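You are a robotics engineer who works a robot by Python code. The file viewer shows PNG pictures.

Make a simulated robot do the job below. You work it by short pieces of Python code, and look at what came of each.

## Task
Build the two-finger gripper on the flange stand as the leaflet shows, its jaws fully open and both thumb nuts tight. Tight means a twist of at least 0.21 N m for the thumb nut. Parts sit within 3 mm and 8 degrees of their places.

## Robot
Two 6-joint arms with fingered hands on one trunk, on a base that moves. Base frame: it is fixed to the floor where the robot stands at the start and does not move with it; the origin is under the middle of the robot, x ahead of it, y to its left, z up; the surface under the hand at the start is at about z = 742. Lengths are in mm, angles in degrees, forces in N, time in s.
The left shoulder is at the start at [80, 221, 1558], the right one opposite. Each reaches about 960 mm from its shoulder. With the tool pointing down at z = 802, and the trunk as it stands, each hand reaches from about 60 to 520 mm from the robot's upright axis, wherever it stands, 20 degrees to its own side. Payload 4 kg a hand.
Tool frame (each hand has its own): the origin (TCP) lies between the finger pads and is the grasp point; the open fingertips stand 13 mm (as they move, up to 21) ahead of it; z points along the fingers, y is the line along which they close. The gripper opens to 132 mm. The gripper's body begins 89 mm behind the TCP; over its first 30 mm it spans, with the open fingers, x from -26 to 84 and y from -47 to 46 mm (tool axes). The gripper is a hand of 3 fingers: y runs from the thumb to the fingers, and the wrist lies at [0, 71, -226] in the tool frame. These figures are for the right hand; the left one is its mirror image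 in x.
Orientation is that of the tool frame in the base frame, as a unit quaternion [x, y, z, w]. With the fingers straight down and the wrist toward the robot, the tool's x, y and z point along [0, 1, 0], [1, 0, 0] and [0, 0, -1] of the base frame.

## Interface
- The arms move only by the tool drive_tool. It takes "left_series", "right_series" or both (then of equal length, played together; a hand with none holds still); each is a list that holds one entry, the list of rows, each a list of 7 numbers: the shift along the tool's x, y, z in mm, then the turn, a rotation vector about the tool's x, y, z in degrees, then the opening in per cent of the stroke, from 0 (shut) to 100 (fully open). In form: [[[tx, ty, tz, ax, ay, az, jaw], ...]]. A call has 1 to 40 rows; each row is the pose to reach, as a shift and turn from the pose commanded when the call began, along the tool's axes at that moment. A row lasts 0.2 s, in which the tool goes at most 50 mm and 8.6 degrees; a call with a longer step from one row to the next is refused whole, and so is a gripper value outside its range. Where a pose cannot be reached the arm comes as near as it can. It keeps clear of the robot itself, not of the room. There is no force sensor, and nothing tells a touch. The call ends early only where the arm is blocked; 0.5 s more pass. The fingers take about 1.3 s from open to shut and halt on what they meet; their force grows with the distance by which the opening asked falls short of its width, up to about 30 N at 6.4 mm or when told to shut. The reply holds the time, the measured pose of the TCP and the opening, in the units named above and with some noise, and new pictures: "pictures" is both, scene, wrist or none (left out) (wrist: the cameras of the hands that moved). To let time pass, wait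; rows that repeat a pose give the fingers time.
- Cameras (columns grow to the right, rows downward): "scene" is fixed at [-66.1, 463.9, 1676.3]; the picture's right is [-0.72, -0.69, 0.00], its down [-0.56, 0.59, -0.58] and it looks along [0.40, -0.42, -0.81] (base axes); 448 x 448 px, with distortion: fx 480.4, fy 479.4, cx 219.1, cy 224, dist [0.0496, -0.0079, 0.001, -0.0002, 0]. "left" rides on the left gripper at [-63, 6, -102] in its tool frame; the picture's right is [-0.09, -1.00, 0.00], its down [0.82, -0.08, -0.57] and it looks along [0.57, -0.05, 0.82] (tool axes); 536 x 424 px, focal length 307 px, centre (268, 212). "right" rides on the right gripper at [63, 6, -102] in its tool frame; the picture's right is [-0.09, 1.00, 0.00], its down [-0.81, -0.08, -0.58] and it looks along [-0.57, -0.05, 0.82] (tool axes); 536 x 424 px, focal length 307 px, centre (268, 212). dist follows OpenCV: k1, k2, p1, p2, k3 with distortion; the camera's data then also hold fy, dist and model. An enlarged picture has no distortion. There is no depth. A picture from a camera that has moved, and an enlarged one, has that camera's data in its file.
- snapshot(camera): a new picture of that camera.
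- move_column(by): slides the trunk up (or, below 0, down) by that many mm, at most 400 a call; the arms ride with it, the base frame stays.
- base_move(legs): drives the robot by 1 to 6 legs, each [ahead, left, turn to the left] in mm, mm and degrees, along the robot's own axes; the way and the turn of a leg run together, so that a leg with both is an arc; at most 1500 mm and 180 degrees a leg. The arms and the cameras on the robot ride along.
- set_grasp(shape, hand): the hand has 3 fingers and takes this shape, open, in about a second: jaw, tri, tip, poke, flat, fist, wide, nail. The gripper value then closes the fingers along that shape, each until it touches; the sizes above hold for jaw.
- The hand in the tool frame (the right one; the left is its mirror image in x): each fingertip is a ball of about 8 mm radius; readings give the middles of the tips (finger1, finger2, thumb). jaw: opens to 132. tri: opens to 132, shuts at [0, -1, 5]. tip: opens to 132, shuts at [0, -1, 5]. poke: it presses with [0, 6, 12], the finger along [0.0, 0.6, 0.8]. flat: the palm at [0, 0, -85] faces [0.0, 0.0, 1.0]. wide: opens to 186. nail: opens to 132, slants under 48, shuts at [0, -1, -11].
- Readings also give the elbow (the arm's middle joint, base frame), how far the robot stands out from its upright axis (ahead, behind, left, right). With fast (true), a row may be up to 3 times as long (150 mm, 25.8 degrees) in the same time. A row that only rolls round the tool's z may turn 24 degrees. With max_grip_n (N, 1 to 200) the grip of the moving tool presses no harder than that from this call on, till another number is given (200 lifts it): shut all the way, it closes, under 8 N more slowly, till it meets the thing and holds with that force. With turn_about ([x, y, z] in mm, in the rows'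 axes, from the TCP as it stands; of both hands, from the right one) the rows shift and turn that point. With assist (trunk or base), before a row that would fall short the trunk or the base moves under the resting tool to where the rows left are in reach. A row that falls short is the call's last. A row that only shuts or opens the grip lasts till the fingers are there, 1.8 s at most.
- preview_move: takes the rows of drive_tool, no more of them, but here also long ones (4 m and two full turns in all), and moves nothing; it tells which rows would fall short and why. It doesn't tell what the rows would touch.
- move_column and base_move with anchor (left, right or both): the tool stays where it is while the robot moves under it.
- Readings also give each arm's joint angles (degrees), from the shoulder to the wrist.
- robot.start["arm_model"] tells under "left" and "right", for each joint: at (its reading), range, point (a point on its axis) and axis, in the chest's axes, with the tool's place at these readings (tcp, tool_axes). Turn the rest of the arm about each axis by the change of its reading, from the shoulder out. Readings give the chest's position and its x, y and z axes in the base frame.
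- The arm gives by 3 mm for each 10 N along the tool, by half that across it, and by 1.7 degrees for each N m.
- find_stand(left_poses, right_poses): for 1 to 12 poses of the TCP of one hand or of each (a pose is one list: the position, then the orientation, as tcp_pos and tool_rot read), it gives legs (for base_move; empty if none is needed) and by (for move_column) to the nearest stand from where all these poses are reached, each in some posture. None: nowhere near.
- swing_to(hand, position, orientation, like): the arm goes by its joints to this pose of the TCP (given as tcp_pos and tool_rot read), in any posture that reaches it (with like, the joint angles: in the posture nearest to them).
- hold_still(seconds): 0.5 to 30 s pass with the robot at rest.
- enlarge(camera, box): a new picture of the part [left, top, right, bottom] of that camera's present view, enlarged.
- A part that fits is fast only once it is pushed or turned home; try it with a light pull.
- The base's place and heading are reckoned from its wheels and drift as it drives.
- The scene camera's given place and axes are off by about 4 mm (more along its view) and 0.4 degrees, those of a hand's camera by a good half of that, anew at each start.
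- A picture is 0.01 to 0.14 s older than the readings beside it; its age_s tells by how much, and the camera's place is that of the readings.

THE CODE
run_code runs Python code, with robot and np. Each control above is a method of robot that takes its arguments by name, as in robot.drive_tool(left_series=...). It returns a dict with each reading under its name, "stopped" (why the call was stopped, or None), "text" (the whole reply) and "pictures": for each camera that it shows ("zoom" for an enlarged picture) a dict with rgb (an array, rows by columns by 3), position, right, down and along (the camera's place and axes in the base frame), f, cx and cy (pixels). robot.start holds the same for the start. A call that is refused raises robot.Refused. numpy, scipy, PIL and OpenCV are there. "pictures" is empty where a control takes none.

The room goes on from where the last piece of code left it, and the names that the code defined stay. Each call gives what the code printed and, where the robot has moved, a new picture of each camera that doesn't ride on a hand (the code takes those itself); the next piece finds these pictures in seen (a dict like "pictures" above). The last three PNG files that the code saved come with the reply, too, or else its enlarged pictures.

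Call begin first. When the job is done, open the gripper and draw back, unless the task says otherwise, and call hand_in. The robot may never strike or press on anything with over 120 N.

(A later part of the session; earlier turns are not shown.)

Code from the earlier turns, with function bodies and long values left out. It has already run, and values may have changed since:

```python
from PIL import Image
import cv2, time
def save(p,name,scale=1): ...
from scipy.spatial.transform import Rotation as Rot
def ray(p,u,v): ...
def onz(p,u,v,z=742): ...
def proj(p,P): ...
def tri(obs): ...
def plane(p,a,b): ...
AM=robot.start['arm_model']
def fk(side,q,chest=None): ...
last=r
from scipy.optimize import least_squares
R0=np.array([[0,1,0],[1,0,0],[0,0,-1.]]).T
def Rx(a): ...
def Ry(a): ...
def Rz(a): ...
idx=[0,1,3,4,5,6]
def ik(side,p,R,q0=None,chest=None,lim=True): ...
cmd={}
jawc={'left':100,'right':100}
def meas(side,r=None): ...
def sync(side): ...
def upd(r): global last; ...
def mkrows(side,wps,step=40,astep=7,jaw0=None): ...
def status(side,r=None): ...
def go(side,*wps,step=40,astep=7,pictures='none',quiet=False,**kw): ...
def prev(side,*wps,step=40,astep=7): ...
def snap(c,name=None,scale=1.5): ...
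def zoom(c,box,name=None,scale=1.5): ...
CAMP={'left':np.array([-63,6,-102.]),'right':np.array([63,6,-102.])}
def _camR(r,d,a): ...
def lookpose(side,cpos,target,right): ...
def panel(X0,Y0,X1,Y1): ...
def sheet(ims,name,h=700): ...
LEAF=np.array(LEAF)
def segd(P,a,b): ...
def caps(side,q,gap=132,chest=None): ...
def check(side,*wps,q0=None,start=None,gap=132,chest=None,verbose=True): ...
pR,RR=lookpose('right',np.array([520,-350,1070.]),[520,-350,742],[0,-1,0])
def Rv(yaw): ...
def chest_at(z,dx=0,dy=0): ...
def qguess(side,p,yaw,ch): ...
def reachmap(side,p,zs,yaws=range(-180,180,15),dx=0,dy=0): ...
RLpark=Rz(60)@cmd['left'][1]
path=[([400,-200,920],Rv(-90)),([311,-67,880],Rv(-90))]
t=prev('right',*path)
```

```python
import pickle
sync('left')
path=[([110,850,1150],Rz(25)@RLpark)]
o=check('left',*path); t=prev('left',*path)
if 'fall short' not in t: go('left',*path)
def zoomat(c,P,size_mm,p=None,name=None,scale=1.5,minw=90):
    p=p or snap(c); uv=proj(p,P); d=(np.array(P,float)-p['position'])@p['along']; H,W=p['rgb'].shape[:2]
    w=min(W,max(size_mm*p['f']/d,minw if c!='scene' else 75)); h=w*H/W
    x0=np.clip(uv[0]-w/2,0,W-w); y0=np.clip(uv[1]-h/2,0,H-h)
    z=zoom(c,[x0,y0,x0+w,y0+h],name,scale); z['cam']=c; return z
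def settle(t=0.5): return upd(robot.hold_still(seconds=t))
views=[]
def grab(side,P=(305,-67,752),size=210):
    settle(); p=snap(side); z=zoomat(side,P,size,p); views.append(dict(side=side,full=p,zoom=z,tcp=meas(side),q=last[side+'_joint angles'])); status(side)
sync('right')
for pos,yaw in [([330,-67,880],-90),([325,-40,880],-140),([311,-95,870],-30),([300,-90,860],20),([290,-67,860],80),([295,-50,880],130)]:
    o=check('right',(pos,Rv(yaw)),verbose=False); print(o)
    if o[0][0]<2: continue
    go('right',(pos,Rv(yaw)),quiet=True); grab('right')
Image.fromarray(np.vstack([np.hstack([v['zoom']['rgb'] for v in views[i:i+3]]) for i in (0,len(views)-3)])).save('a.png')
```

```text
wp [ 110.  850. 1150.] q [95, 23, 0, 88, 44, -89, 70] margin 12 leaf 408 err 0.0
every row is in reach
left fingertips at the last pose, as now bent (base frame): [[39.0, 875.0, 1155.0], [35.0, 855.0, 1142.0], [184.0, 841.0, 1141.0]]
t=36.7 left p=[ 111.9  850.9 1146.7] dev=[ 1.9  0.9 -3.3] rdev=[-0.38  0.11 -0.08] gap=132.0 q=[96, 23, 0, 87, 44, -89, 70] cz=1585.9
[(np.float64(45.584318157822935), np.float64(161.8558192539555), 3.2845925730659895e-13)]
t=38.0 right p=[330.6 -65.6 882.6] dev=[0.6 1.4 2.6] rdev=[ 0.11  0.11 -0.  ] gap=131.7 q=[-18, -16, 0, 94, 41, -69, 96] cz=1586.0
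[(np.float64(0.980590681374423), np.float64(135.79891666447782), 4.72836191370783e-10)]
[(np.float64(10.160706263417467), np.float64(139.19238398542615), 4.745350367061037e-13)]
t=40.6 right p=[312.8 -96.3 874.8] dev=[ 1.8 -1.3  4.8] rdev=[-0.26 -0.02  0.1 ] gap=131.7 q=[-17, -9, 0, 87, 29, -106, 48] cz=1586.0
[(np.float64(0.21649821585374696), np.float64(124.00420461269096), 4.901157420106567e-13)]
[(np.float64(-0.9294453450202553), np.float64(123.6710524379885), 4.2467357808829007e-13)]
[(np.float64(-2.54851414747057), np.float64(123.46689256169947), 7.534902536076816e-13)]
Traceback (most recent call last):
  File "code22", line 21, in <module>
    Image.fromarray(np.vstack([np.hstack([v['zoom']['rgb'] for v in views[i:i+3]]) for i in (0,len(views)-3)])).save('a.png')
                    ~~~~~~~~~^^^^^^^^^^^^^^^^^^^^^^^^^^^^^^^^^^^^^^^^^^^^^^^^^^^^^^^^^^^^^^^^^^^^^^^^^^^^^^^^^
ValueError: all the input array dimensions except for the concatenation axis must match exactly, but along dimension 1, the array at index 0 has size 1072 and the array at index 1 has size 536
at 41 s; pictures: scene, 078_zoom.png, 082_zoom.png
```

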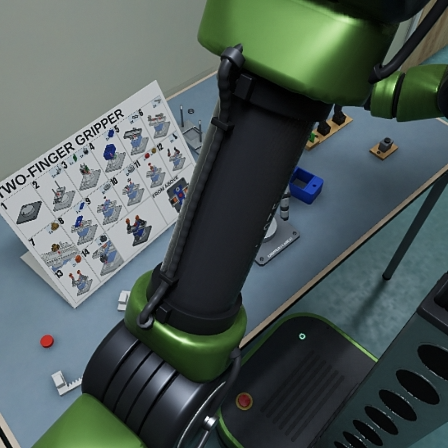

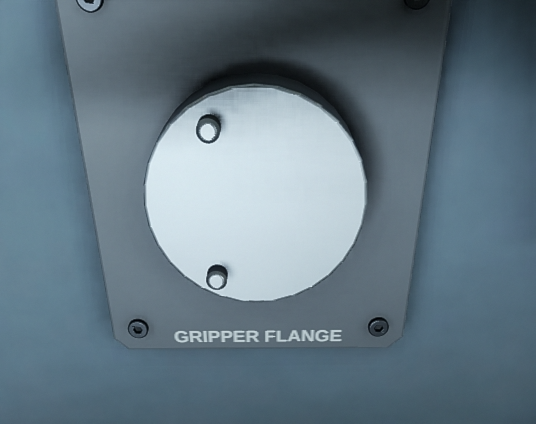

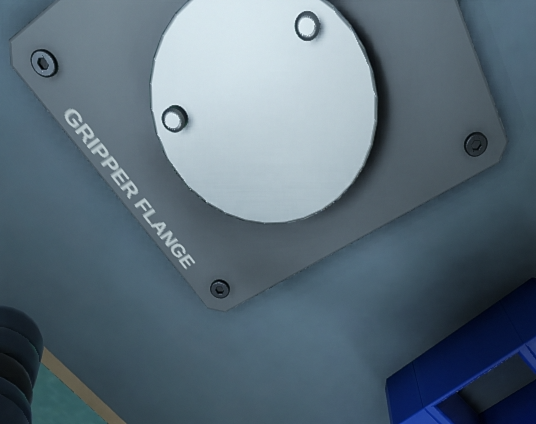

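```python
p,R=cmd['right']
for d in [(0,0,0),(0,0,0),(3,0,0),(6,0,0),(3,0,0),(0,0,0),(0,3,0),(0,6,0),(0,3,0),(0,0,0),(0,0,-3),(0,0,-6),(0,0,-3),(0,0,0),(0,0,-30),(0,0,0),(0.5,0,0),(1,0,0),(1.5,0,0),(1,0,0),(0.5,0,0),(0,0,0)]:
    print(d,end=' '); go('right',(p+d,R))
```

```text
(0, 0, 0) t=40.9 right p=[312.9 -96.3 874.8] dev=[ 1.9 -1.3  4.8] rdev=[-0.26 -0.02  0.1 ] gap=131.7 q=[-17, -9, 0, 87, 29, -106, 48] cz=1586.0
(0, 0, 0) t=41.2 right p=[312.9 -96.3 874.9] dev=[ 1.9 -1.3  4.9] rdev=[-0.31  0.08  0.  ] gap=131.7 q=[-17, -9, 0, 87, 29, -106, 48] cz=1586.0
(3, 0, 0) t=41.8 right p=[316.5 -96.2 875.1] dev=[ 2.5 -1.2  5.1] rdev=[-0.31  0.08  0.  ] gap=131.7 q=[-17, -8, 0, 86, 29, -106, 48] cz=1586.0
(6, 0, 0) t=42.4 right p=[318.  -95.3 876. ] dev=[ 1.  -0.3  6. ] rdev=[-0.31  0.08  0.  ] gap=131.7 q=[-17, -8, 0, 86, 29, -106, 48] cz=1586.0
(3, 0, 0) t=42.9 right p=[316.  -94.9 875.1] dev=[2.  0.1 5.1] rdev=[-0.31  0.08  0.  ] gap=131.7 q=[-17, -8, 0, 86, 29, -106, 48] cz=1586.0
(0, 0, 0) t=43.4 right p=[313.2 -94.2 876.9] dev=[2.2 0.8 6.9] rdev=[-0.31  0.08  0.  ] gap=131.7 q=[-17, -9, 0, 87, 29, -106, 48] cz=1586.0
(0, 3, 0) t=43.9 right p=[312.1 -91.4 876.4] dev=[1.1 0.6 6.4] rdev=[-0.47  0.13  0.  ] gap=131.7 q=[-18, -9, 0, 87, 29, -105, 49] cz=1586.0
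(0, 6, 0) t=44.4 right p=[311.4 -89.  876.7] dev=[0.4 0.  6.7] rdev=[-0.31  0.08  0.  ] gap=131.7 q=[-18, -9, 0, 87, 30, -105, 49] cz=1586.0
(0, 3, 0) t=44.9 right p=[312.8 -93.  877.5] dev=[ 1.8 -1.   7.5] rdev=[-0.31  0.08  0.  ] gap=131.7 q=[-18, -9, 0, 87, 29, -106, 48] cz=1586.0
(0, 0, 0) t=45.4 right p=[311.2 -94.8 876.4] dev=[0.2 0.2 6.4] rdev=[-0.26 -0.02  0.16] gap=131.7 q=[-17, -9, 0, 87, 29, -106, 48] cz=1586.0
(0, 0, -3) t=46.1 right p=[311.9 -95.8 874.7] dev=[ 0.9 -0.8  7.7] rdev=[-0.26 -0.02  0.  ] gap=131.7 q=[-17, -9, 0, 86, 29, -105, 48] cz=1586.0
(0, 0, -6) t=46.6 right p=[313.4 -94.7 871.7] dev=[2.4 0.3 7.7] rdev=[-0.31  0.08  0.  ] gap=131.7 q=[-17, -9, 0, 86, 29, -105, 48] cz=1586.0
(0, 0, -3) t=47.3 right p=[311.7 -95.2 874.1] dev=[ 0.7 -0.2  7.1] rdev=[-0.26 -0.02  0.  ] gap=131.7 q=[-17, -9, 0, 86, 29, -105, 48] cz=1586.0
(0, 0, 0) t=47.9 right p=[312.8 -94.8 875.1] dev=[1.8 0.2 5.1] rdev=[-0.26 -0.02  0.  ] gap=131.7 q=[-17, -9, 0, 87, 29, -106, 48] cz=1586.0
(0, 0, -30) t=48.6 right p=[312.8 -96.3 847.2] dev=[ 1.8 -1.3  7.2] rdev=[-0.21  0.14  0.  ] gap=131.7 q=[-17, -7, 0, 80, 28, -101, 46] cz=1585.3
(0, 0, 0) t=49.3 right p=[314.1 -97.1 878.3] dev=[ 3.1 -2.1  8.3] rdev=[-0.26 -0.02  0.  ] gap=131.7 q=[-17, -9, 0, 88, 29, -106, 48] cz=1585.9
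(0.5, 0, 0) t=49.9 right p=[313.5 -95.5 877.7] dev=[ 2.  -0.5  7.7] rdev=[-0.26 -0.02  0.  ] gap=131.7 q=[-17, -9, 0, 87, 29, -106, 48] cz=1585.9
(1, 0, 0) t=50.1 right p=[313.6 -95.5 877.7] dev=[ 1.6 -0.5  7.7] rdev=[-0.26 -0.02  0.  ] gap=131.7 q=[-17, -9, 0, 87, 29, -106, 48] cz=1585.9
(1.5, 0, 0) t=50.6 right p=[313.  -95.  877.4] dev=[0.5 0.  7.4] rdev=[-0.26 -0.02  0.  ] gap=131.7 q=[-17, -9, 0, 87, 29, -106, 48] cz=1585.9
(1, 0, 0) t=50.8 right p=[313.1 -94.9 877.4] dev=[1.1 0.1 7.4] rdev=[-0.26 -0.02  0.  ] gap=131.7 q=[-17, -9, 0, 87, 29, -106, 48] cz=1585.9
(0.5, 0, 0) t=51.2 right p=[313.1 -95.3 877.9] dev=[ 1.6 -0.3  7.9] rdev=[-0.1  -0.06  0.16] gap=131.7 q=[-17, -9, 0, 87, 29, -106, 48] cz=1585.9
(0, 0, 0) t=51.5 right p=[313.  -95.5 878. ] dev=[ 2.  -0.5  8. ] rdev=[-0.31  0.08  0.  ] gap=131.7 q=[-17, -9, 0, 87, 29, -106, 48] cz=1585.9
at 52 s; pictures: scene
```

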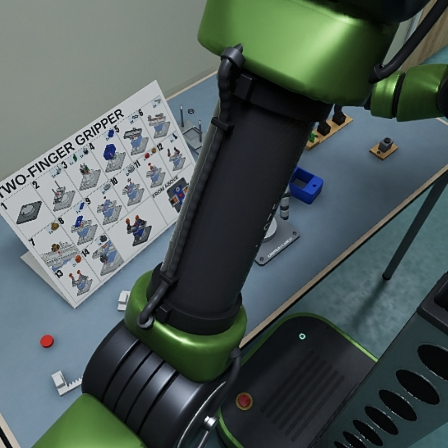

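```python
from PIL import ImageDraw
def projN(p,P):
    q=P-p['position']; d=q@p['along']; x=q@p['right']/d; y=q@p['down']/d
    if 'dist' in p:
        k1,k2,p1,p2,k3=p['dist']; r2=x*x+y*y; g=1+k1*r2+k2*r2*r2
        x,y=x*g+2*p1*x*y+p2*(r2+2*x*x), y*g+p1*(r2+2*y*y)+2*p2*x*y
        return p['cx']+p['f']*x,p['cy']+p['fy']*y
    return p['cx']+p['f']*x,p['cy']+p['f']*y
def ortho(p,c,size,res=8):
    # top view: picture up = +x, right = -y ; pixel coords are continuous (pixel centre at +0.5)
    n=int(size*res); g=(np.arange(n)+.5-n/2)/res
    P=np.stack([c[0]-g[:,None]+0*g[None,:],c[1]-g[None,:]+0*g[:,None],np.full((n,n),c[2],float)],-1)
    u,v=projN(p,P)
    return cv2.remap(np.ascontiguousarray(p['rgb']),(u-.5).astype(np.float32),(v-.5).astype(np.float32),cv2.INTER_CUBIC)
def gray(a): return cv2.cvtColor(a,cv2.COLOR_RGB2GRAY).astype(np.float32)
def match(big,tpl):
    m=cv2.matchTemplate(big,tpl,cv2.TM_CCOEFF_NORMED); _,mx,_,(x,y)=cv2.minMaxLoc(m)
    def sub(a,b,c): return 0.5*(a-c)/(a-2*b+c+1e-12)
    dx=sub(m[y,x-1],m[y,x],m[y,x+1]) if 0<x<m.shape[1]-1 else 0; dy=sub(m[y-1,x],m[y,x],m[y+1,x]) if 0<y<m.shape[0]-1 else 0
    return x+dx-(m.shape[1]-1)/2,y+dy-(m.shape[0]-1)/2,mx
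print(tri([(views[0]['zoom'],208,130),(views[1]['zoom'],307,25)]),tri([(views[0]['zoom'],217,279),(views[1]['zoom'],174,118)]),tri([(views[0]['zoom'],137,329),(views[1]['zoom'],43,63)]),tri([(views[0]['zoom'],378,327),(views[1]['zoom'],219,289)]),tri([(views[0]['zoom'],181,337),(views[1]['zoom'],74,117)]))
T=[]
for d in [(0,0,0),(3,0,0),(6,0,0),(3,0,0),(0,0,0),(0,3,0),(0,6,0),(0,3,0),(0,0,0),(0,0,-6),(0,0,0),(0.5,0,0),(1,0,0),(0,0,0)]:
    go('right',(p+d,R),quiet=True); settle(); s=snap('right'); T.append((np.array(d),s,meas('right')[0]))
```

```text
(array([338.45, -47.86, 753.32]), [0.23, 0.23]) (array([278.23, -42.58, 751.87]), [0.28, 0.28]) (array([240.16,   4.22, 723.53]), [0.17, 0.17]) (array([ 230.46, -114.9 ,  724.64]), [0.34, 0.34]) (array([235.28, -17.14, 726.26]), [0.07, 0.07])
at 66 s; pictures: scene
```

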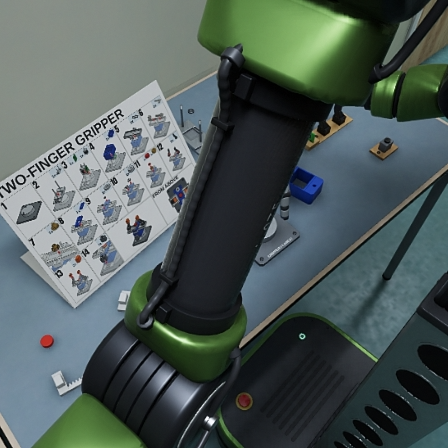

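```python
s0=T[0][1]; c=onz(s0,(74+100)/1,(117+140)/1,752)
z0=views[1]['zoom']; c=onz(z0,130,190,750); print(c)
tpl=gray(ortho(s0,c,50,6))
for d,s,m in T:
    s2=dict(s); s2['position']=s0['position']+d; 
    for k in('right','down','along'): s2[k]=s0[k]
    dx,dy,mx=match(gray(ortho(s2,c,62,6)),tpl)
    print(d,'true err xy',np.array([dy/6,dx/6]),'read err',m-T[0][2]-d,'cam err',s['position']-s0['position']-d,round(mx,2))
```

```text
[242.82 -51.75 750.  ]
[0 0 0] true err xy [-0. -0.] read err [0. 0. 0.] cam err [0. 0. 0.] 1.0
[3 0 0] true err xy [-0.55  0.13] read err [-0.2  0.  -0.2] cam err [0.  1.7 0.1] 0.98
[6 0 0] true err xy [-0.16  0.34] read err [-0.6  0.   0.2] cam err [-0.8  0.7  0.9] 0.97
[3 0 0] true err xy [-0.02  0.71] read err [-0.7  0.7 -2.9] cam err [-0.2  1.6  1.5] 0.99
[0 0 0] true err xy [-1.15  0.22] read err [-1.7  0.2 -0.7] cam err [-0.9  0.5  2.6] 0.99
[0 3 0] true err xy [-0.44 -0.42] read err [-0.6 -0.3  0.4] cam err [ 0.2 -0.6  0.2] 0.99
[0 6 0] true err xy [0.17 0.82] read err [-0.2 -0.3 -2.5] cam err [ 0.6  1.1 -1. ] 0.99
[0 3 0] true err xy [0.33 0.13] read err [ 1.2  0.4 -2.2] cam err [ 0.8  0.3 -0.8] 0.99
[0 0 0] true err xy [0.29 0.51] read err [-0.4  0.1 -1.7] cam err [ 0.3  2.2 -0.5] 0.99
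[ 0  0 -6] true err xy [ 0.19 -0.39] read err [-0.8 -0.6 -0.9] cam err [-1.5 -0.4  0. ] 0.99
[0 0 0] true err xy [-0.37 -0.33] read err [-1.4  0.9 -2.2] cam err [-0.6 -0.7 -1. ] 0.99
[0.5 0.  0. ] true err xy [-0.84 -0.35] read err [-1.8  0.9 -2.2] cam err [-1.  -0.8 -1. ] 0.99
[1 0 0] true err xy [-0.62 -0.86] read err [-0.7 -0.9 -2. ] cam err [-0.5 -0.7 -1.1] 0.99
[0 0 0] true err xy [-0.06 -0.57] read err [-0.7 -0.9 -1.1] cam err [ 0.2 -0.2 -0.6] 0.99
at 66 s; pictures: none, as the robot has not moved
```

```python
t0=time.time()
views=[]
def grab(side,P=(305,-67,752),size=210):
    r=settle(); m1=meas(side); p=snap(side); z=zoomat(side,P,size,p); views.append(dict(side=side,full=p,zoom=z,tcp=m1,cmd=cmd[side],q=last[side+'_joint angles'],cz=last['chest position'][2])); status(side)
def camoff(yaw,d=30): # tcp shifted toward the camera side so the flange is central
    return np.array([305,-67,0])+Rv(yaw)[:,0]*d
for yaw,z in [(-30,840),(10,830),(50,825),(90,830),(125,840),(150,850),(110,830),(70,820),(30,820),(-10,830),(-50,860),(-90,840),(-120,880)]:
    pos=camoff(yaw,45)+[0,0,z]
    o=check('right',(pos,Rv(yaw)),verbose=False)
    if o[0][0]<1.5: print('skip',yaw,o); continue
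    r=go('right',(pos,Rv(yaw)),quiet=True)
    if r.get('odd'): break
    grab('right')
print(time.time()-t0,len(views))
def mosaic(ims,name,cols=3,scale=1):
    ims=list(ims); h=max(i.shape[0] for i in ims); w=max(i.shape[1] for i in ims); rows=-(-len(ims)//cols)
    M=np.zeros((rows*h,min(cols,len(ims))*w,3),np.uint8)
    for k,i in enumerate(ims): M[k//cols*h:k//cols*h+i.shape[0],k%cols*w:k%cols*w+i.shape[1]]=i
    im=Image.fromarray(M)
    if scale!=1: im=im.resize((int(im.width*scale),int(im.height*scale)),Image.LANCZOS)
    im.save(name)
mosaic([ortho(v['zoom'],(305,-67,750),180,2) for v in views],'a.png',4)
```

```text
t=67.8 right p=[327.4 -27.2 845.3] dev=[-0.1   0.83  5.3 ] rdev=[-0.2  -0.11  0.  ] gap=131.7 q=[-27, -1, 0, 74, 33, -96, 54] cz=1585.7
t=70.0 right p=[298.3 -22.2 835.8] dev=[1.11 0.48 5.8 ] rdev=[ 0.01 -0.16 -0.02] gap=131.7 q=[-36, 1, 0, 70, 17, -107, 26] cz=1585.7
t=72.1 right p=[271.  -39.7 831.6] dev=[ 0.47 -1.63  6.6 ] rdev=[ 0.11 -0.04  0.12] gap=131.7 q=[-45, -2, 0, 72, -4, -110, -5] cz=1586.5
t=74.2 right p=[261.8 -67.8 835.3] dev=[ 1.8 -0.8  5.3] rdev=[-0.11  0.    0.11] gap=131.7 q=[-51, -9, 0, 80, -25, -102, -38] cz=1586.5
t=76.1 right p=[268.5 -94.4 845.5] dev=[ 0.36 -1.59  5.5 ] rdev=[-0.36  0.01  0.17] gap=131.7 q=[-52, -17, 0, 89, -38, -86, -66] cz=1585.8
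t=77.8 right p=[ 282.4 -105.7  857.1] dev=[-0.1   0.27  7.1 ] rdev=[ 0.06 -0.1   0.  ] gap=131.7 q=[-47, -23, 0, 94, -43, -68, -88] cz=1585.8
t=80.0 right p=[263.  -83.5 835.1] dev=[ 0.29 -1.11  5.1 ] rdev=[-0.05 -0.36  0.39] gap=131.7 q=[-52, -14, 0, 84, -34, -93, -53] cz=1586.1
t=82.1 right p=[264.5 -51.2 826.3] dev=[1.79 0.41 6.3 ] rdev=[-0.19 -0.43  0.19] gap=131.7 q=[-49, -5, 0, 74, -14, -106, -21] cz=1586.1
t=84.2 right p=[284.  -27.8 824.1] dev=[1.5  0.23 4.1 ] rdev=[-0.06 -0.1  -0.  ] gap=131.7 q=[-41, 1, 0, 68, 7, -108, 10] cz=1586.1
t=86.3 right p=[313.3 -23.5 837. ] dev=[ 0.49 -0.82  7.  ] rdev=[-0.25 -0.06  0.02] gap=131.7 q=[-31, 1, 0, 70, 26, -102, 40] cz=1585.3
t=88.5 right p=[340.8 -37.3 866.2] dev=[1.33 0.77 6.2 ] rdev=[0.   0.   0.35] gap=131.7 q=[-23, -5, 0, 81, 38, -90, 68] cz=1585.3
t=91.1 right p=[350.7 -66.2 845.3] dev=[0.7 0.8 5.3] rdev=[ 0.   -0.11  0.11] gap=131.7 q=[-17, -11, 0, 83, 42, -66, 91] cz=1585.3
t=93.3 right p=[344.5 -89.6 885.8] dev=[ 0.53 -0.1   5.8 ] rdev=[-0.03 -0.11  0.34] gap=131.7 q=[-17, -19, 0, 97, 34, -52, 121] cz=1586.2
37.20492386817932 13
at 93 s; pictures: scene, a.png
```

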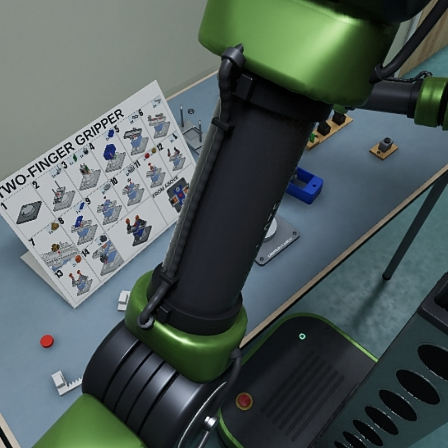

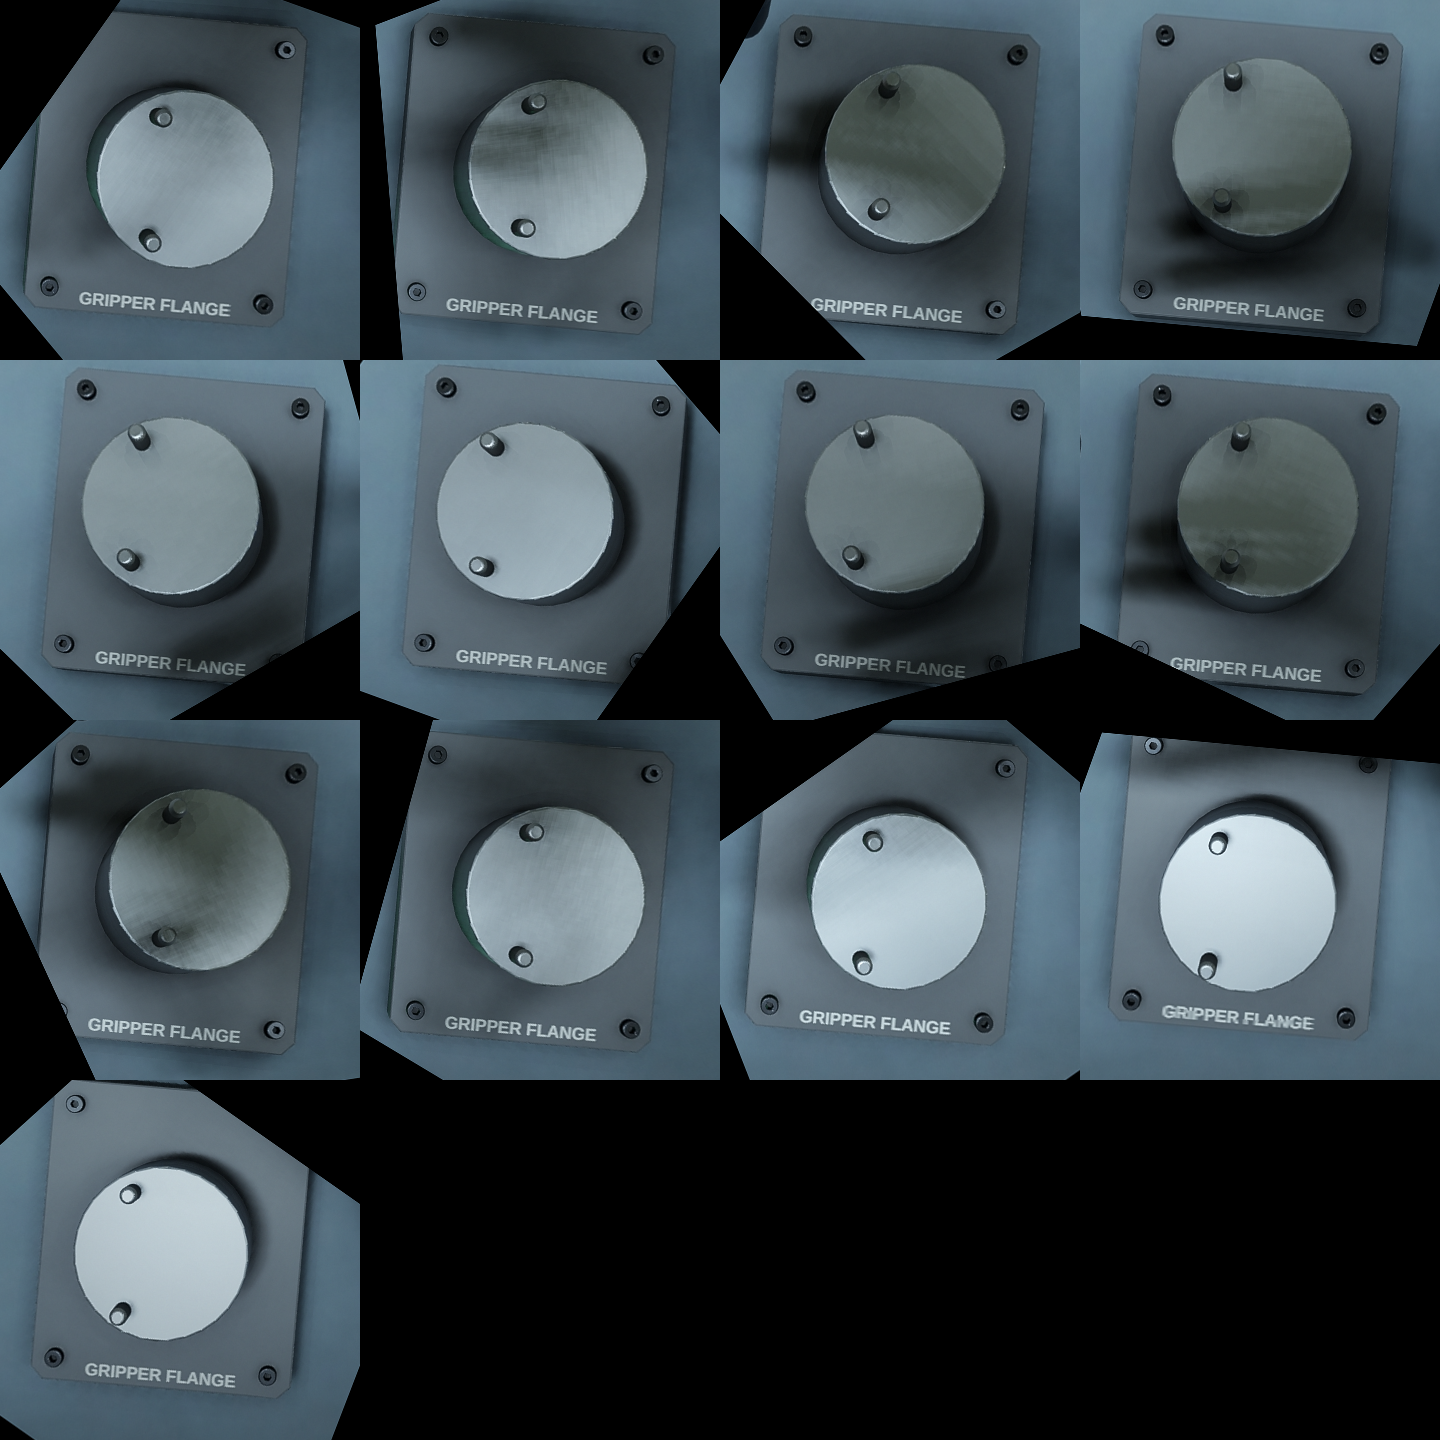

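```python
feat0={'s1':(377,-19,753),'s2':(368,-126,753),'s3':(251,-8,753),'s4':(242,-115,753),'p1':(338,-51,776),'p2':(282,-46,776)}
ims=[]
for v in views[:13]:
    for k,c in feat0.items(): ims.append(ortho(v['zoom'],c,24,5))
mosaic(ims,'a.png',12)
```

```text
at 93 s; pictures: a.png
```

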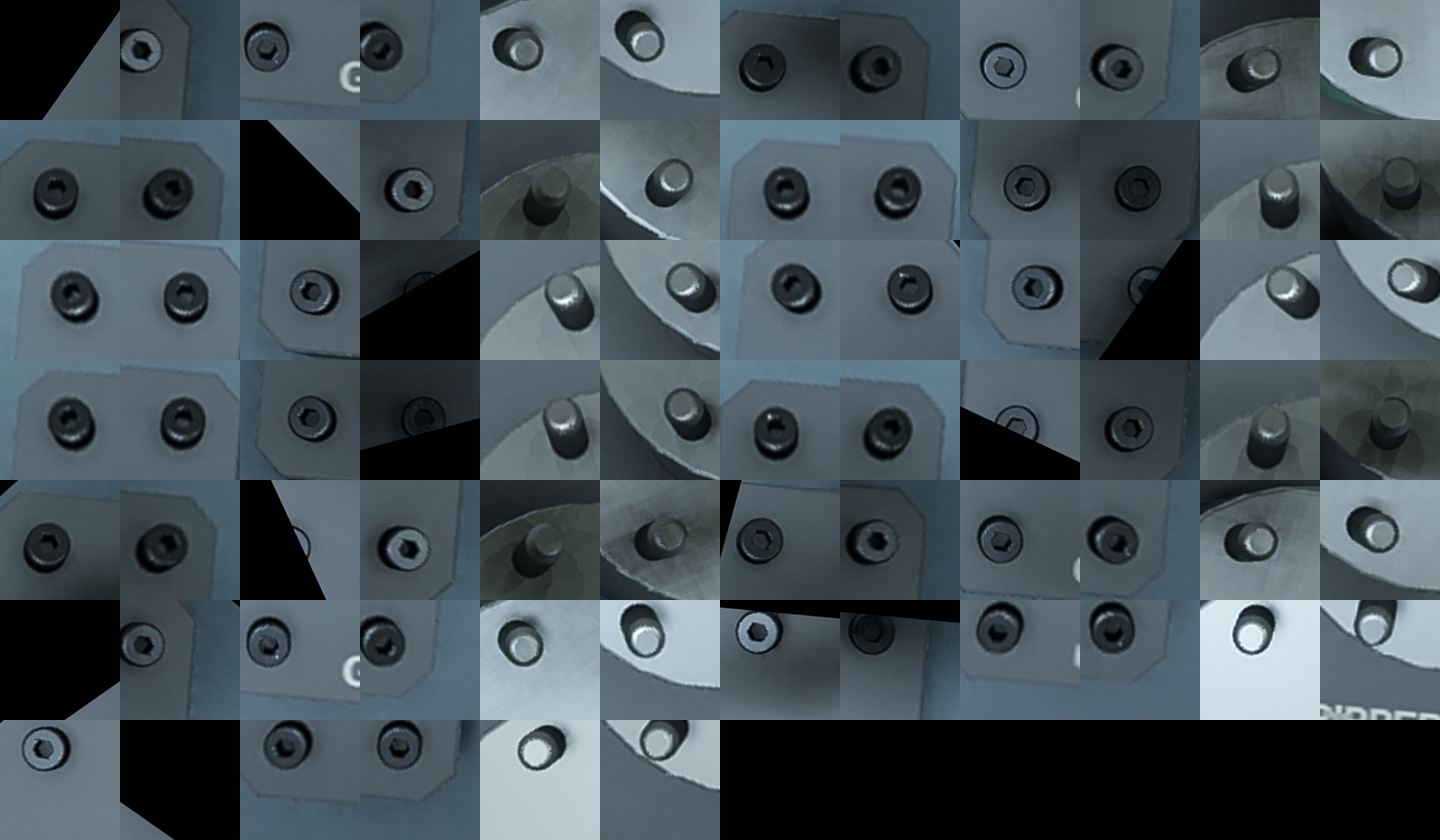

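```python
picks={0:dict(s2=(142,49),s3=(266,47),s4=(383,47),p1=(523,49),p2=(646,43)),1:dict(s1=(765,65),s2=(882,66),s3=(1004,67),s4=(1122,68),p1=(1263,64),p2=(1383,57)),
2:dict(s1=(57,188),s2=(173,188),s4=(413,189),p1=(553,186),p2=(674,178)),3:dict(s1=(785,186),s2=(900,186),s3=(1026,186),s4=(1140,187),p1=(1278,184),p2=(1401,176)),
4:dict(s1=(72,292),s2=(186,293),s3=(312,292),p1=(564,290),p2=(685,283)),5:dict(s1=(792,285),s2=(908,286),s3=(1034,286),p1=(1285,284),p2=(1407,276)),
6:dict(s1=(70,418),s2=(183,418),s3=(311,418),s4=(424,419),p1=(562,415),p2=(684,408)),7:dict(s1=(776,428),s2=(891,428),s3=(1016,428),s4=(1131,428),p1=(1271,425),p2=(1394,415)),
8:dict(s1=(48,545),s2=(167,546),s4=(408,550),p1=(544,543),p2=(668,537)),9:dict(s1=(761,539),s2=(878,541),s3=(1001,541),s4=(1117,542),p1=(1258,540),p2=(1378,533)),
10:dict(s2=(143,645),s3=(269,645),s4=(384,643),p1=(523,647),p2=(646,639)),11:dict(s1=(759,632),s2=(872,633),s3=(998,633),s4=(1112,632),p1=(1252,635),p2=(1373,627)),
12:dict(s1=(44,749),s3=(285,749),s4=(398,748),p1=(537,752),p2=(658,743))}
def camR(p): return _camR(p['right'],p['down'],p['along'])
def nrm_xy(p,P):
    u,v=proj(p,P); return np.array([(u-p['cx'])/p['f'],(v-p['cy'])/p['f']])
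obs=[]
for i,d in picks.items():
    for k,(X,Y) in d.items():
        c=np.array(feat0[k],float); P=c+[-(Y%120-60)/5,-(X%120-60)/5,0]; obs.append((i,k,nrm_xy(views[i]['zoom'],P)))
tx={'t1':(250,-36,750),'t2':(247.5,-62,750),'t3':(245,-88,750)}
for k,c in tx.items():
    tpl=gray(ortho(views[9]['zoom'],c,22,5))
    for i,v in enumerate(views):
        big=ortho(v['zoom'],c,44,5); dx,dy,mx=match(gray(big),tpl)
        if mx>0.8: obs.append((i,k,nrm_xy(v['zoom'],np.array(c)+[-dy/5,-dx/5,0])))
feat0.update(tx)
def ba(obs,poses,feat,he0,sp=0.7,sr=0.1,fixed=False):
    ks=list(feat); n=len(poses)
    def un(x):
        return he0[0]+x[:3],he0[1]@Rot.from_rotvec(np.radians(x[3:6])).as_matrix(),x[6:6+6*n].reshape(n,6),dict(zip(ks,x[6+6*n:].reshape(-1,3)))
    def f(x):
        t,Rh,D,F=un(x); res=[]; C=[]
        for (p,R),d in zip(poses,D):
            R=Rot.from_rotvec(np.radians(d[3:])).as_matrix()@R; C.append((p+d[:3]+R@t,R@Rh))
        for i,k,xy in obs:
            q=C[i][1].T@(F[k]-C[i][0]); res+=list((q[:2]/q[2]-xy)*q[2]/0.15)
        pri=np.concatenate([(F[k]-feat[k])/(0.05 if fixed else 100) for k in ks])
        return np.r_[res,(D/([sp]*3+[sr]*3)).ravel(),x[:3]/3,x[3:6]/0.7,pri]
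    s=least_squares(f,np.r_[np.zeros(6+6*n),np.concatenate([feat[k] for k in ks])].astype(float))
    t,Rh,D,F=un(s.x); cov=np.linalg.inv(s.jac.T@s.jac)
    print('he',s.x[:6],'sd',np.sqrt(np.diag(cov))[:6],'rms mm',0.15*np.sqrt(np.mean(s.fun[:2*len(obs)]**2)),'pose sd',D.std(0),'cost',s.cost)
    return t,Rh,D,F
bias=np.mean([v['tcp'][0]-v['cmd'][0] for v in views],0); rb=Rot.from_matrix([v['tcp'][1]@v['cmd'][1].T for v in views]).mean().as_matrix()
print(bias,np.degrees(Rot.from_matrix(rb).as_rotvec()))
print('given mount',np.mean([v['tcp'][1].T@(v['zoom']['position']-v['tcp'][0]) for v in views],0),np.std([v['tcp'][1].T@(v['zoom']['position']-v['tcp'][0]) for v in views],0))
HEg=Rot.from_matrix([v['tcp'][1].T@camR(v['zoom']) for v in views]); print(np.degrees((HEg.mean().inv()*HEg).as_rotvec()).std(0)); HEgR=HEg.mean().as_matrix()
pc=[(v['cmd'][0]+bias,rb@v['cmd'][1]) for v in views]
pg=[(v['zoom']['position']-camR(v['zoom'])@HEgR.T@CAMP['right'],camR(v['zoom'])@HEgR.T) for v in views]
for poses in (pc,pg,[(a[0],b[1]) for a,b in zip(pc,pg)]):
    t,Rh,D,F=ba(obs,poses,feat0,(CAMP['right'],HEgR)); print({k:np.round(x,1).tolist() for k,x in F.items()})
```

```text
[ 0.78 -0.17  5.8 ] [-0.08 -0.12  0.14]
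given mount [  62.79    5.77 -101.51] [1.3  1.   0.75]
[0.07 0.09 0.06]
he [-4.45  1.42  0.17  0.02  0.19 -0.08] sd [1.23 1.19 2.99 0.06 0.37 0.53] rms mm 0.09668450048577713 pose sd [0.59 0.59 0.52 0.06 0.08 0.1 ] cost 72.0792956310796
{'s1': [377.3, -17.1, 756.3], 's2': [368.4, -121.4, 756.5], 's3': [253.1, -6.6, 756.3], 's4': [244.4, -111.1, 756.2], 'p1': [338.7, -51.5, 779.8], 'p2': [285.4, -47.1, 779.9], 't1': [252.9, -37.4, 754.4], 't2': [250.5, -62.9, 754.4], 't3': [248.2, -88.3, 754.3]}
he [-4.61  1.79  0.21  0.03  0.24 -0.09] sd [1.23 1.18 2.98 0.06 0.37 0.53] rms mm 0.08854724898861073 pose sd [0.39 0.61 0.39 0.04 0.05 0.04] cost 51.576735291701404
{'s1': [378.1, -17.9, 755.8], 's2': [369.3, -122.2, 756.0], 's3': [253.9, -7.5, 755.7], 's4': [245.3, -112.0, 755.6], 'p1': [339.6, -52.3, 779.3], 'p2': [286.3, -47.9, 779.4], 't1': [253.8, -38.3, 753.8], 't2': [251.4, -63.7, 753.8], 't3': [249.0, -89.2, 753.8]}
he [-4.09  1.35  0.17  0.04  0.22 -0.08] sd [1.23 1.19 2.98 0.06 0.37 0.53] rms mm 0.08910977720795013 pose sd [0.56 0.58 0.48 0.03 0.05 0.04] cost 54.47508482013986
{'s1': [377.6, -16.9, 755.6], 's2': [368.7, -121.6, 755.8], 's3': [252.9, -6.4, 755.5], 's4': [244.2, -111.3, 755.4], 'p1': [338.9, -51.4, 779.2], 'p2': [285.4, -47.0, 779.3], 't1': [252.8, -37.3, 753.6], 't2': [250.4, -62.9, 753.6], 't3': [248.0, -88.4, 753.5]}
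at 93 s; pictures: none, as the robot has not moved
```

```python
print(np.array([v['full']['position']-v['zoom']['position'] for v in views]).T)
featF=F
def rebias(side,b,rbm=np.eye(3)): cmd[side]=(cmd[side][0]+b,rbm@cmd[side][1])
rebias('right',bias,rb)
for v in views: v['cmd']=(v['cmd'][0]+bias,rb@v['cmd'][1])
n0=len(views)
ctrF=np.array([310,-64,754.])
for cp,tg,rt in [([400,-67,1060],[300,-67,754],[0,-1,0]),([400,-190,960],[300,-67,754],[-0.5,-1,0]),([400,40,960],[300,-67,754],[0.6,-1,0]),([340,-67,1020],[320,-67,754],[0,-1,0]),([340,60,990],[330,-80,754],[0.5,-1,0]),([420,-100,930],[270,-67,754],[0,-1,0]),([350,-160,1050],[330,-80,754],[-0.5,-1,0])]:
    pp,RR_=lookpose('right',np.array(cp,float),tg,rt)
    o=check('right',(pp,RR_),verbose=False); t=robot.preview_move(right_series=[mkrows('right',[(pp,RR_)])[0]])['text']
    if 'fall short' in t or o[0][1]<30: print('skip',cp,o,t[:150]); continue
    r=go('right',(pp,RR_),quiet=True)
    grab('right',size=230)
def fixcam(p,side,he,pose=None):
    # corrected camera from the given one (or from a tool pose)
    if pose is None:
        R=camR(p)@HEG[side].T; pos=p['position']-R@CAMP[side]
    else: pos,R=pose
    q=dict(p); Rc=R@he[1]; q['position']=pos+R@he[0]; q['right'],q['down'],q['along']=Rc.T; q['tool']=(pos,R); return q
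HEG={'right':HEgR}; HE={'right':(t_ if False else None)}
t,Rh,D,F=ba(obs,pg,feat0,(CAMP['right'],HEgR)); HE['right']=(t,Rh)
ks=['s1','s2','s3','s4','p1','p2']
mosaic([ortho(fixcam(v['zoom'],'right',HE['right']),F[k],24,5) for v in views[n0:] for k in ks],'a.png',12)
```

```text
[[0. 0. 0. 0. 0. 0. 0. 0. 0. 0. 0. 0. 0.]
 [0. 0. 0. 0. 0. 0. 0. 0. 0. 0. 0. 0. 0.]
 [0. 0. 0. 0. 0. 0. 0. 0. 0. 0. 0. 0. 0.]]
t=95.5 right p=[369.  -68.  946.5] dev=[-0.49 -1.43  2.59] rdev=[-0.04  0.17 -0.1 ] gap=131.7 q=[-20, -21, 0, 107, 37, -65, 89] cz=1586.2
t=97.7 right p=[ 359.6 -138.   863.2] dev=[ 0.29 -2.46  2.13] rdev=[-0.3  -0.02 -0.03] gap=131.7 q=[5, -19, 0, 90, 57, -58, 88] cz=1586.2
t=100.8 right p=[357.1  -8.  859.4] dev=[-0.24 -0.62  1.1 ] rdev=[ 0.16 -0.03 -0.18] gap=131.7 q=[-31, -1, 0, 77, 32, -84, 74] cz=1586.3
t=103.1 right p=[337.7 -67.4 901.1] dev=[-0.36 -0.83  1.12] rdev=[-0.25 -0.13  0.08] gap=131.7 q=[-29, -28, 0, 101, 40, -38, 78] cz=1586.3
t=105.5 right p=[340.7   1.8 885. ] dev=[-0.76 -0.45  0.22] rdev=[ 0.18  0.01 -0.01] gap=131.7 q=[-47, -12, 0, 92, 14, -68, 84] cz=1585.9
t=108.2 right p=[347.1 -84.2 837.4] dev=[-1.37 -1.55  2.22] rdev=[ 0.08 -0.1  -0.07] gap=131.7 q=[-8, -8, 0, 77, 50, -74, 83] cz=1585.9
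t=110.5 right p=[ 348.6 -133.2  935.3] dev=[-0.02 -1.66  1.91] rdev=[-0.26  0.    0.04] gap=131.7 q=[-13, -34, 0, 108, 48, -32, 88] cz=1586.2
he [-4.61  1.79  0.21  0.03  0.24 -0.09] sd [1.23 1.18 2.98 0.06 0.37 0.53] rms mm 0.08854724898861073 pose sd [0.39 0.61 0.39 0.04 0.05 0.04] cost 51.576735291701404
at 111 s; pictures: scene, a.png
```

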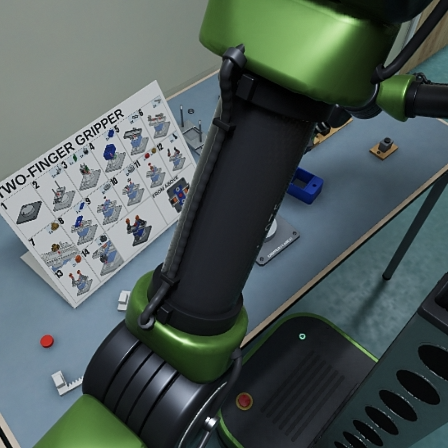

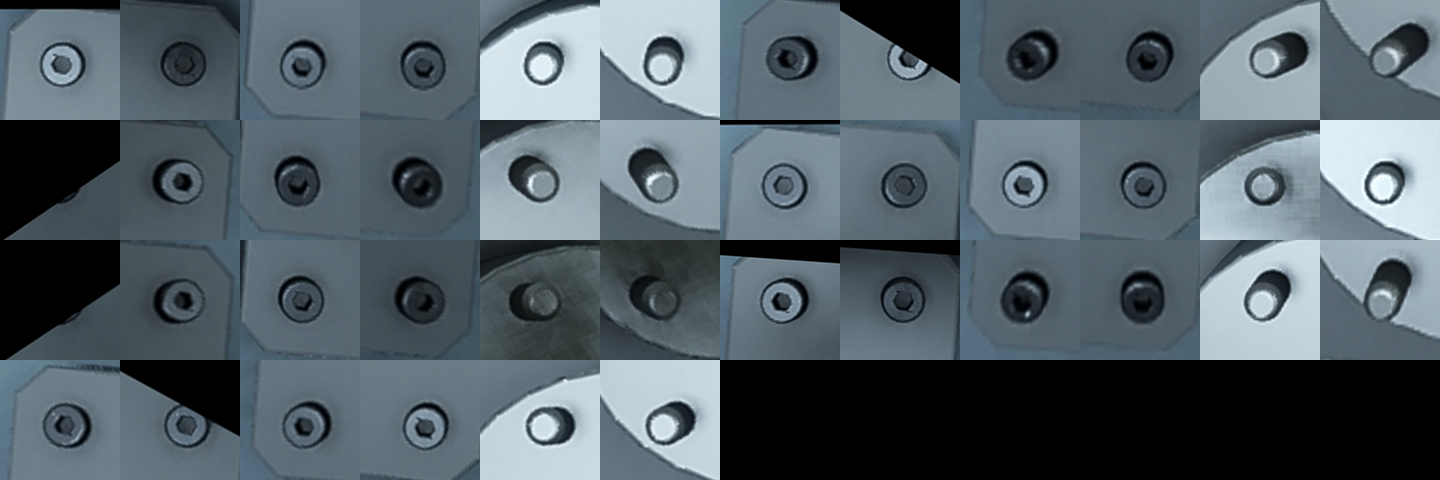

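```python
pk2=[dict(s1=(62,64),s2=(184,64),s3=(301,66),s4=(423,66),p1=(542,66),p2=(661,67)),dict(s1=(788,60),s2=(907,60),s3=(1026,61),s4=(1146,60),p1=(1266,60),p2=(1385,62)),
dict(s2=(183,182),s3=(298,186),s4=(421,186),p1=(542,185),p2=(660,186)),dict(s1=(784,186),s2=(903,185),s3=(1024,186),s4=(1143,187),p1=(1263,186),p2=(1383,186)),
dict(s2=(183,299),s3=(302,301),s4=(424,301),p1=(542,301),p2=(662,301)),dict(s1=(782,301),s2=(903,300),s3=(1023,302),s4=(1143,302),p1=(1263,302),p2=(1381,303)),
dict(s1=(65,425),s2=(186,425),s3=(304,426),s4=(425,426),p1=(545,426),p2=(664,426))]
TPL={k:gray(ortho(views[9]['zoom'],c,22,5)) for k,c in tx.items()}
for j,d in enumerate(pk2):
    i=n0+j; pf=fixcam(views[i]['zoom'],'right',HE['right'])
    for k,(X,Y) in d.items(): obs.append((i,k,nrm_xy(pf,F[k]+[-(Y%120-60)/5,-(X%120-60)/5,0])))
    for k,c in tx.items():
        dx,dy,mx=match(gray(ortho(views[i]['zoom'],c,44,5)),TPL[k])
        if mx>0.8: obs.append((i,k,nrm_xy(views[i]['zoom'],np.array(c)+[-dy/5,-dx/5,0])))
pg=[(v['zoom']['position']-camR(v['zoom'])@HEgR.T@CAMP['right'],camR(v['zoom'])@HEgR.T) for v in views]
pm=[((a[0]+v['tcp'][0])/2,a[1]) for a,v in zip(pg,views)]
for poses in (pg,[v['tcp'] for v in views],[v['cmd'] for v in views],pm):
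    t,Rh,D,F=ba(obs,poses,feat0,(CAMP['right'],HEgR)); print({k:np.round(x,1).tolist() for k,x in F.items()})
HE['right']=(t,Rh); print(t); print(D)
print(np.array([a[0]+d[:3]-v['cmd'][0] for a,d,v in zip(pm,D,views)]).T)
```

```text
he [-3.7   2.18  0.87  0.05  0.1   0.08] sd [0.61 0.4  0.98 0.04 0.1  0.15] rms mm 0.08935969875111315 pose sd [0.36 0.53 0.43 0.04 0.04 0.04] cost 77.40987303570063
{'s1': [378.9, -17.8, 753.4], 's2': [369.7, -123.1, 753.5], 's3': [253.6, -6.8, 753.3], 's4': [244.5, -112.2, 753.3], 'p1': [339.9, -52.4, 777.2], 'p2': [286.1, -47.7, 777.3], 't1': [253.3, -37.9, 751.4], 't2': [250.8, -63.6, 751.3], 't3': [248.4, -89.3, 751.3]}
he [-2.77  1.87  0.13  0.03  0.15  0.02] sd [0.61 0.4  0.98 0.04 0.1  0.15] rms mm 0.09151887583984601 pose sd [0.58 0.58 0.49 0.05 0.06 0.05] cost 89.80613934909199
{'s1': [378.5, -16.5, 753.3], 's2': [369.3, -122.5, 753.4], 's3': [252.3, -5.7, 753.2], 's4': [243.3, -111.8, 753.2], 'p1': [339.2, -51.4, 777.3], 'p2': [285.1, -46.8, 777.4], 't1': [252.1, -37.0, 751.3], 't2': [249.6, -62.9, 751.2], 't3': [247.1, -88.7, 751.2]}
he [-5.33  1.39  1.7   0.03  0.25 -0.17] sd [0.61 0.4  0.98 0.05 0.1  0.15] rms mm 0.09421317096367651 pose sd [0.56 0.64 0.57 0.06 0.08 0.09] cost 106.3257242816866
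{'s1': [376.7, -17.1, 756.0], 's2': [368.1, -120.6, 756.2], 's3': [253.5, -7.0, 756.1], 's4': [245.1, -110.6, 756.0], 'p1': [338.5, -51.3, 779.5], 'p2': [285.6, -47.0, 779.6], 't1': [253.4, -37.6, 754.2], 't2': [251.1, -62.8, 754.1], 't3': [248.8, -88.0, 754.1]}
he [-3.28  2.04  0.4   0.04  0.12  0.05] sd [0.61 0.4  0.98 0.04 0.1  0.15] rms mm 0.08939168654820286 pose sd [0.31 0.38 0.36 0.04 0.05 0.04] cost 72.6325950050357
{'s1': [378.7, -17.2, 753.5], 's2': [369.5, -122.8, 753.7], 's3': [253.0, -6.3, 753.5], 's4': [244.0, -112.0, 753.4], 'p1': [339.5, -51.9, 777.4], 'p2': [285.6, -47.2, 777.5], 't1': [252.7, -37.5, 751.5], 't2': [250.2, -63.2, 751.4], 't3': [247.8, -89.0, 751.4]}
[  59.72    8.04 -101.6 ]
[[-0.39 -0.71  0.19 -0.03  0.02  0.01]
 [-0.1   0.06 -0.17  0.02 -0.03  0.07]
 [ 0.26  0.64 -0.12  0.02  0.    0.01]
 [ 0.12 -0.36  0.31 -0.02  0.04 -0.  ]
 [-0.12  0.56  0.53 -0.    0.01  0.08]
 [ 0.03 -0.1  -0.1  -0.06 -0.02 -0.02]
 [ 0.33 -0.    0.65 -0.01  0.02  0.01]
 [-0.52 -0.67 -0.24 -0.08 -0.04 -0.02]
 [-0.22  0.07 -0.06  0.07 -0.13  0.  ]
 [ 0.01  0.17 -0.43  0.07 -0.02  0.05]
 [-0.11 -0.46  0.06 -0.    0.04 -0.08]
 [-0.09 -0.48  0.59 -0.02 -0.05  0.02]
 [-0.21 -0.21 -0.03 -0.    0.05 -0.02]
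 [ 0.17  0.16 -0.22  0.02  0.04 -0.  ]
 [-0.18  0.18 -0.08 -0.   -0.   -0.02]
 [ 0.61 -0.13 -0.84 -0.03  0.08  0.06]
 [ 0.31  0.31  0.23  0.05 -0.04 -0.04]
 [ 0.07  0.24  0.22  0.03  0.   -0.08]
 [ 0.57  0.18 -0.54  0.02 -0.01 -0.04]
 [-0.56  0.56  0.04  0.    0.02  0.02]]
[[-0.27  0.15  0.47  1.03 -0.02 -0.77  0.69  0.31  0.63 -0.07  0.99  0.59 -0.38 -0.32  0.68  0.84  0.57  0.23  0.18 -0.9 ]
 [ 0.5  -0.25 -1.35 -1.78 -0.59 -0.89 -1.3  -0.72  0.08 -1.49  0.56 -0.14  0.15 -1.33 -2.73 -0.95 -0.6  -0.68 -1.49 -1.1 ]
 [-0.27 -0.09  0.31 -0.56 -0.01  0.98 -0.25 -0.47 -1.12  0.32  0.12 -0.01 -0.92  2.01  1.55  0.28  1.09  0.48  1.21  1.71]]
at 111 s; pictures: none, as the robot has not moved
```

```python
FC=np.array([311.3,-64.6]); FY=-4.96
def FL(x,y,z): # flange frame -> base frame
    v=Rz(FY)@np.array([x,y,0.]); return np.array([FC[0]+v[0],FC[1]+v[1],z])
def toF(P):
    v=Rz(-FY)@np.array([P[0]-FC[0],P[1]-FC[1],0.]); return np.array([v[0],v[1],P[2]])
FEAT=dict(F); print({k:toF(v) for k,v in F.items()})
path=[([400,-300,950],Rv(-90)),([380,-420,950],Rv(-100))]
check('right',*path); go('right',*path)
print('         |'+'-180  -90   0     90    |')
for n,p in dict(flange_lo=(311,-67,800),flange_hi=(311,-67,900),rack1=(375,262,755),rack2=(337,442,755),cap=(444,432,750),pad=(380,109,755),washer=(282,93,750)).items():
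    print(n); reachmap('left',p,[1585,1480])
for n,p in dict(rack1=(375,262,755),rack2=(337,442,755),pad=(380,109,755),washer=(282,93,750)).items():
    print('R',n); reachmap('right',p,[1585,1480,1380])
```

```text
{'s1': array([ 63.05,  53.06, 753.51]), 's2': array([ 63.02, -52.94, 753.65]), 's3': array([-63.16,  53.09, 753.45]), 's4': array([-63.  , -53.01, 753.38]), 'p1': array([ 27.02,  15.09, 777.43]), 'p2': array([-27.12,  15.07, 777.52]), 't1': array([-60.69,  21.97, 751.52]), 't2': array([-60.95,  -3.91, 751.45]), 't3': array([-61.18, -29.78, 751.41])}
  wp [ 400. -300.  950.] q [25, -4, 0, 94, 37, -106, 71] margin 9 leaf 169 err 0.0
  wp [ 380. -420.  950.] q [43, 3, 0, 87, 35, -110, 63] margin 5 leaf 240 err 0.0
t=113.2 right p=[ 378.4 -420.3  951.5] dev=[-1.6 -0.3  1.5] rdev=[ 0.13  0.22 -0.1 ] gap=131.7 q=[43, 2, 0, 88, 35, -111, 64] cz=1587.4
         |-180  -90   0     90    |
flange_lo
  z1585: |OOOOOOOOOOOOOOOOOOOOOOOO|
  z1480: |OOOOOOjjjjjjOOOOOOOOOOOO|
flange_hi
  z1585: |OOOOOOjjjjjjOOOOOOOOOOOO|
  z1480: |OOOOjjjjjjjjjjOOOOOOOjOO|
rack1
  z1585: |OOOOOOOOOOOOOOOOOOOOOOOO|
  z1480: |OOOOOOOOOOOjjjjOOOOOOOOO|
rack2
  z1585: |OOOOOOOOOOOO      OOOOOO|
  z1480: |OOOjOOOOOOOOOOjjjOOOOOOO|
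cap
  z1585: |OOjOOO                 O|
  z1480: |OOjOOOOOOOOOOOOOOOOOOOOO|
pad
  z1585: |OOOOOOOOOOOOOOOOOOOOOOOO|
  z1480: |OOOOOOOOOOjjjOOOOOOOOOOO|
washer
  z1585: |OOOOOOOOOOOOOOOOOOOOOOOO|
  z1480: |OOOOOOOOOjjjOOOOOOOOOOjO|
R rack1
  z1585: |                        |
  z1480: | OOOjOOO                |
  z1380: |OOOOjOOOOOOO        OOOO|
R rack2
  z1585: |                        |
  z1480: |                        |
  z1380: |                        |
R pad
  z1585: | OOOOO                  |
  z1480: |OOOjOOOOOOOOOOOOOOOOOOOO|
  z1380: |OOOjOOOOOOOOjjjjjjjOOOOO|
R washer
  z1585: |OOOOOOOOOOO           OO|
  z1480: |OOOOjOOOOOOOOOOOOOOOOOOO|
  z1380: |OOOOjOOOOOOOjjjjjjjjjOOO|
at 113 s; pictures: scene
```

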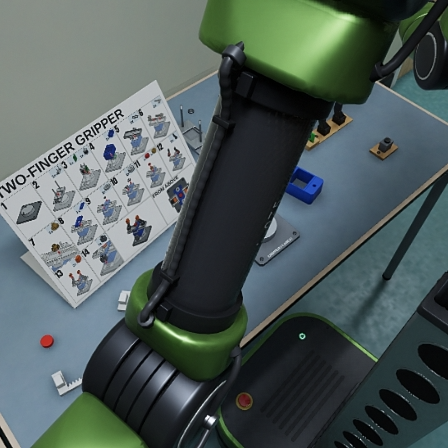

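```python
def safe(side,*path,minm=1,minc=15,gap=None,**kw):
    o=check(side,*path,verbose=False,gap=gap if gap is not None else jawc[side]*1.32)
    if min(x[1] for x in o)<minc: print('NOT RUN: leaflet clearance',[(round(a),round(b),round(c)) for a,b,c in o]); return None
    rows=mkrows(side,path,kw.get('step',40),kw.get('astep',7))[0]
    if len(rows)>40:
        if len(path)>1:
            for w in path:
                r=safe(side,w,minm=minm,minc=minc,gap=gap,**kw)
                if r is None or r.get('odd'): return r
            return r
        raise ValueError('long')
    t=robot.preview_move(**{side+'_series':[rows]})['text']
    if 'fall short' in t: print('NOT RUN:',t.split('\n')[0],[(round(a),round(b),round(c)) for a,b,c in o]); return None
    return go(side,*path,**kw)
r=safe('left',([220,640,1060],RLpark),([330,400,980],Rv(110)),([340,100,920],Rv(90)))
nL=len(views)
for yaw,z in [(90,860),(50,850),(10,835),(-30,830),(-70,825),(-110,835),(-150,850),(-90,830),(-10,840),(70,840),(120,870)]:
    pos=np.array([305,-67,z])-Rv(yaw)[:,0]*45
    r=safe('left',(pos,Rv(yaw)),quiet=True)
    if r is None: continue
    if r.get('odd'): break
    grab('left')
```

```text
t=118.7 left p=[342.  101.8 918.4] dev=[ 2.   1.8 -1.6] rdev=[0.   0.34 0.34] gap=132.0 q=[-10, -17, 0, 101, 40, -79, 94] cz=1586.1
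t=120.8 left p=[353.  -62.2 856.8] dev=[ 3.   4.8 -3.2] rdev=[0.11 0.34 0.34] gap=132.0 q=[-38, -2, 0, 77, 39, -54, 111] cz=1586.4
t=122.9 left p=[340.9 -95.9 847.5] dev=[ 1.43  0.03 -2.5 ] rdev=[0.19 0.18 0.12] gap=132.0 q=[-41, 8, 0, 63, 42, -76, 78] cz=1585.8
t=125.1 left p=[ 313.3 -110.9  833. ] dev=[ 0.49  0.42 -2.  ] rdev=[ 0.13  0.34 -0.02] gap=132.0 q=[-46, 17, 0, 48, 32, -90, 49] cz=1586.2
t=127.3 left p=[ 283.  -104.1  828.9] dev=[ 0.5   1.87 -1.1 ] rdev=[0.18 0.37 0.41] gap=132.0 q=[-54, 19, 0, 44, 16, -100, 22] cz=1586.2
t=129.4 left p=[263.5 -80.1 822.6] dev=[ 0.79  2.29 -2.4 ] rdev=[0.15 0.49 0.15] gap=132.0 q=[-60, 15, 0, 49, -6, -104, -9] cz=1587.7
t=131.5 left p=[264.5 -50.7 833.9] dev=[ 1.79  0.91 -1.1 ] rdev=[0.06 0.34 0.08] gap=132.0 q=[-64, 4, 0, 65, -28, -99, -43] cz=1587.7
t=134.4 left p=[282.8 -27.2 847.8] dev=[ 0.3   0.83 -2.2 ] rdev=[ 0.31  0.08 -0.  ] gap=132.0 q=[-64, -6, 0, 79, -41, -80, -76] cz=1587.7
t=137.2 left p=[261.4 -65.8 827.2] dev=[ 1.4  1.2 -2.8] rdev=[ 0.11 -0.11  0.11] gap=132.0 q=[-63, 9, 0, 58, -17, -103, -25] cz=1587.7
t=141.1 left p=[ 297.7 -110.9  837.9] dev=[ 0.51  0.42 -2.1 ] rdev=[ 0.16 -0.01  0.02] gap=132.0 q=[-50, 18, 0, 47, 25, -97, 36] cz=1585.9
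t=144.4 left p=[346.3 -81.6 840.1] dev=[-0.99  0.79  0.1 ] rdev=[-0.32  0.17  0.08] gap=132.0 q=[-39, 4, 0, 67, 43, -63, 91] cz=1585.3
t=147.0 left p=[345.7 -43.1 868.8] dev=[ 1.73  1.4  -1.2 ] rdev=[-0.25  0.05 -0.09] gap=132.0 q=[-41, -9, 0, 85, 19, -40, 150] cz=1585.3
at 147 s; pictures: scene, 287_zoom.png, 292_zoom.png, 297_zoom.png
```

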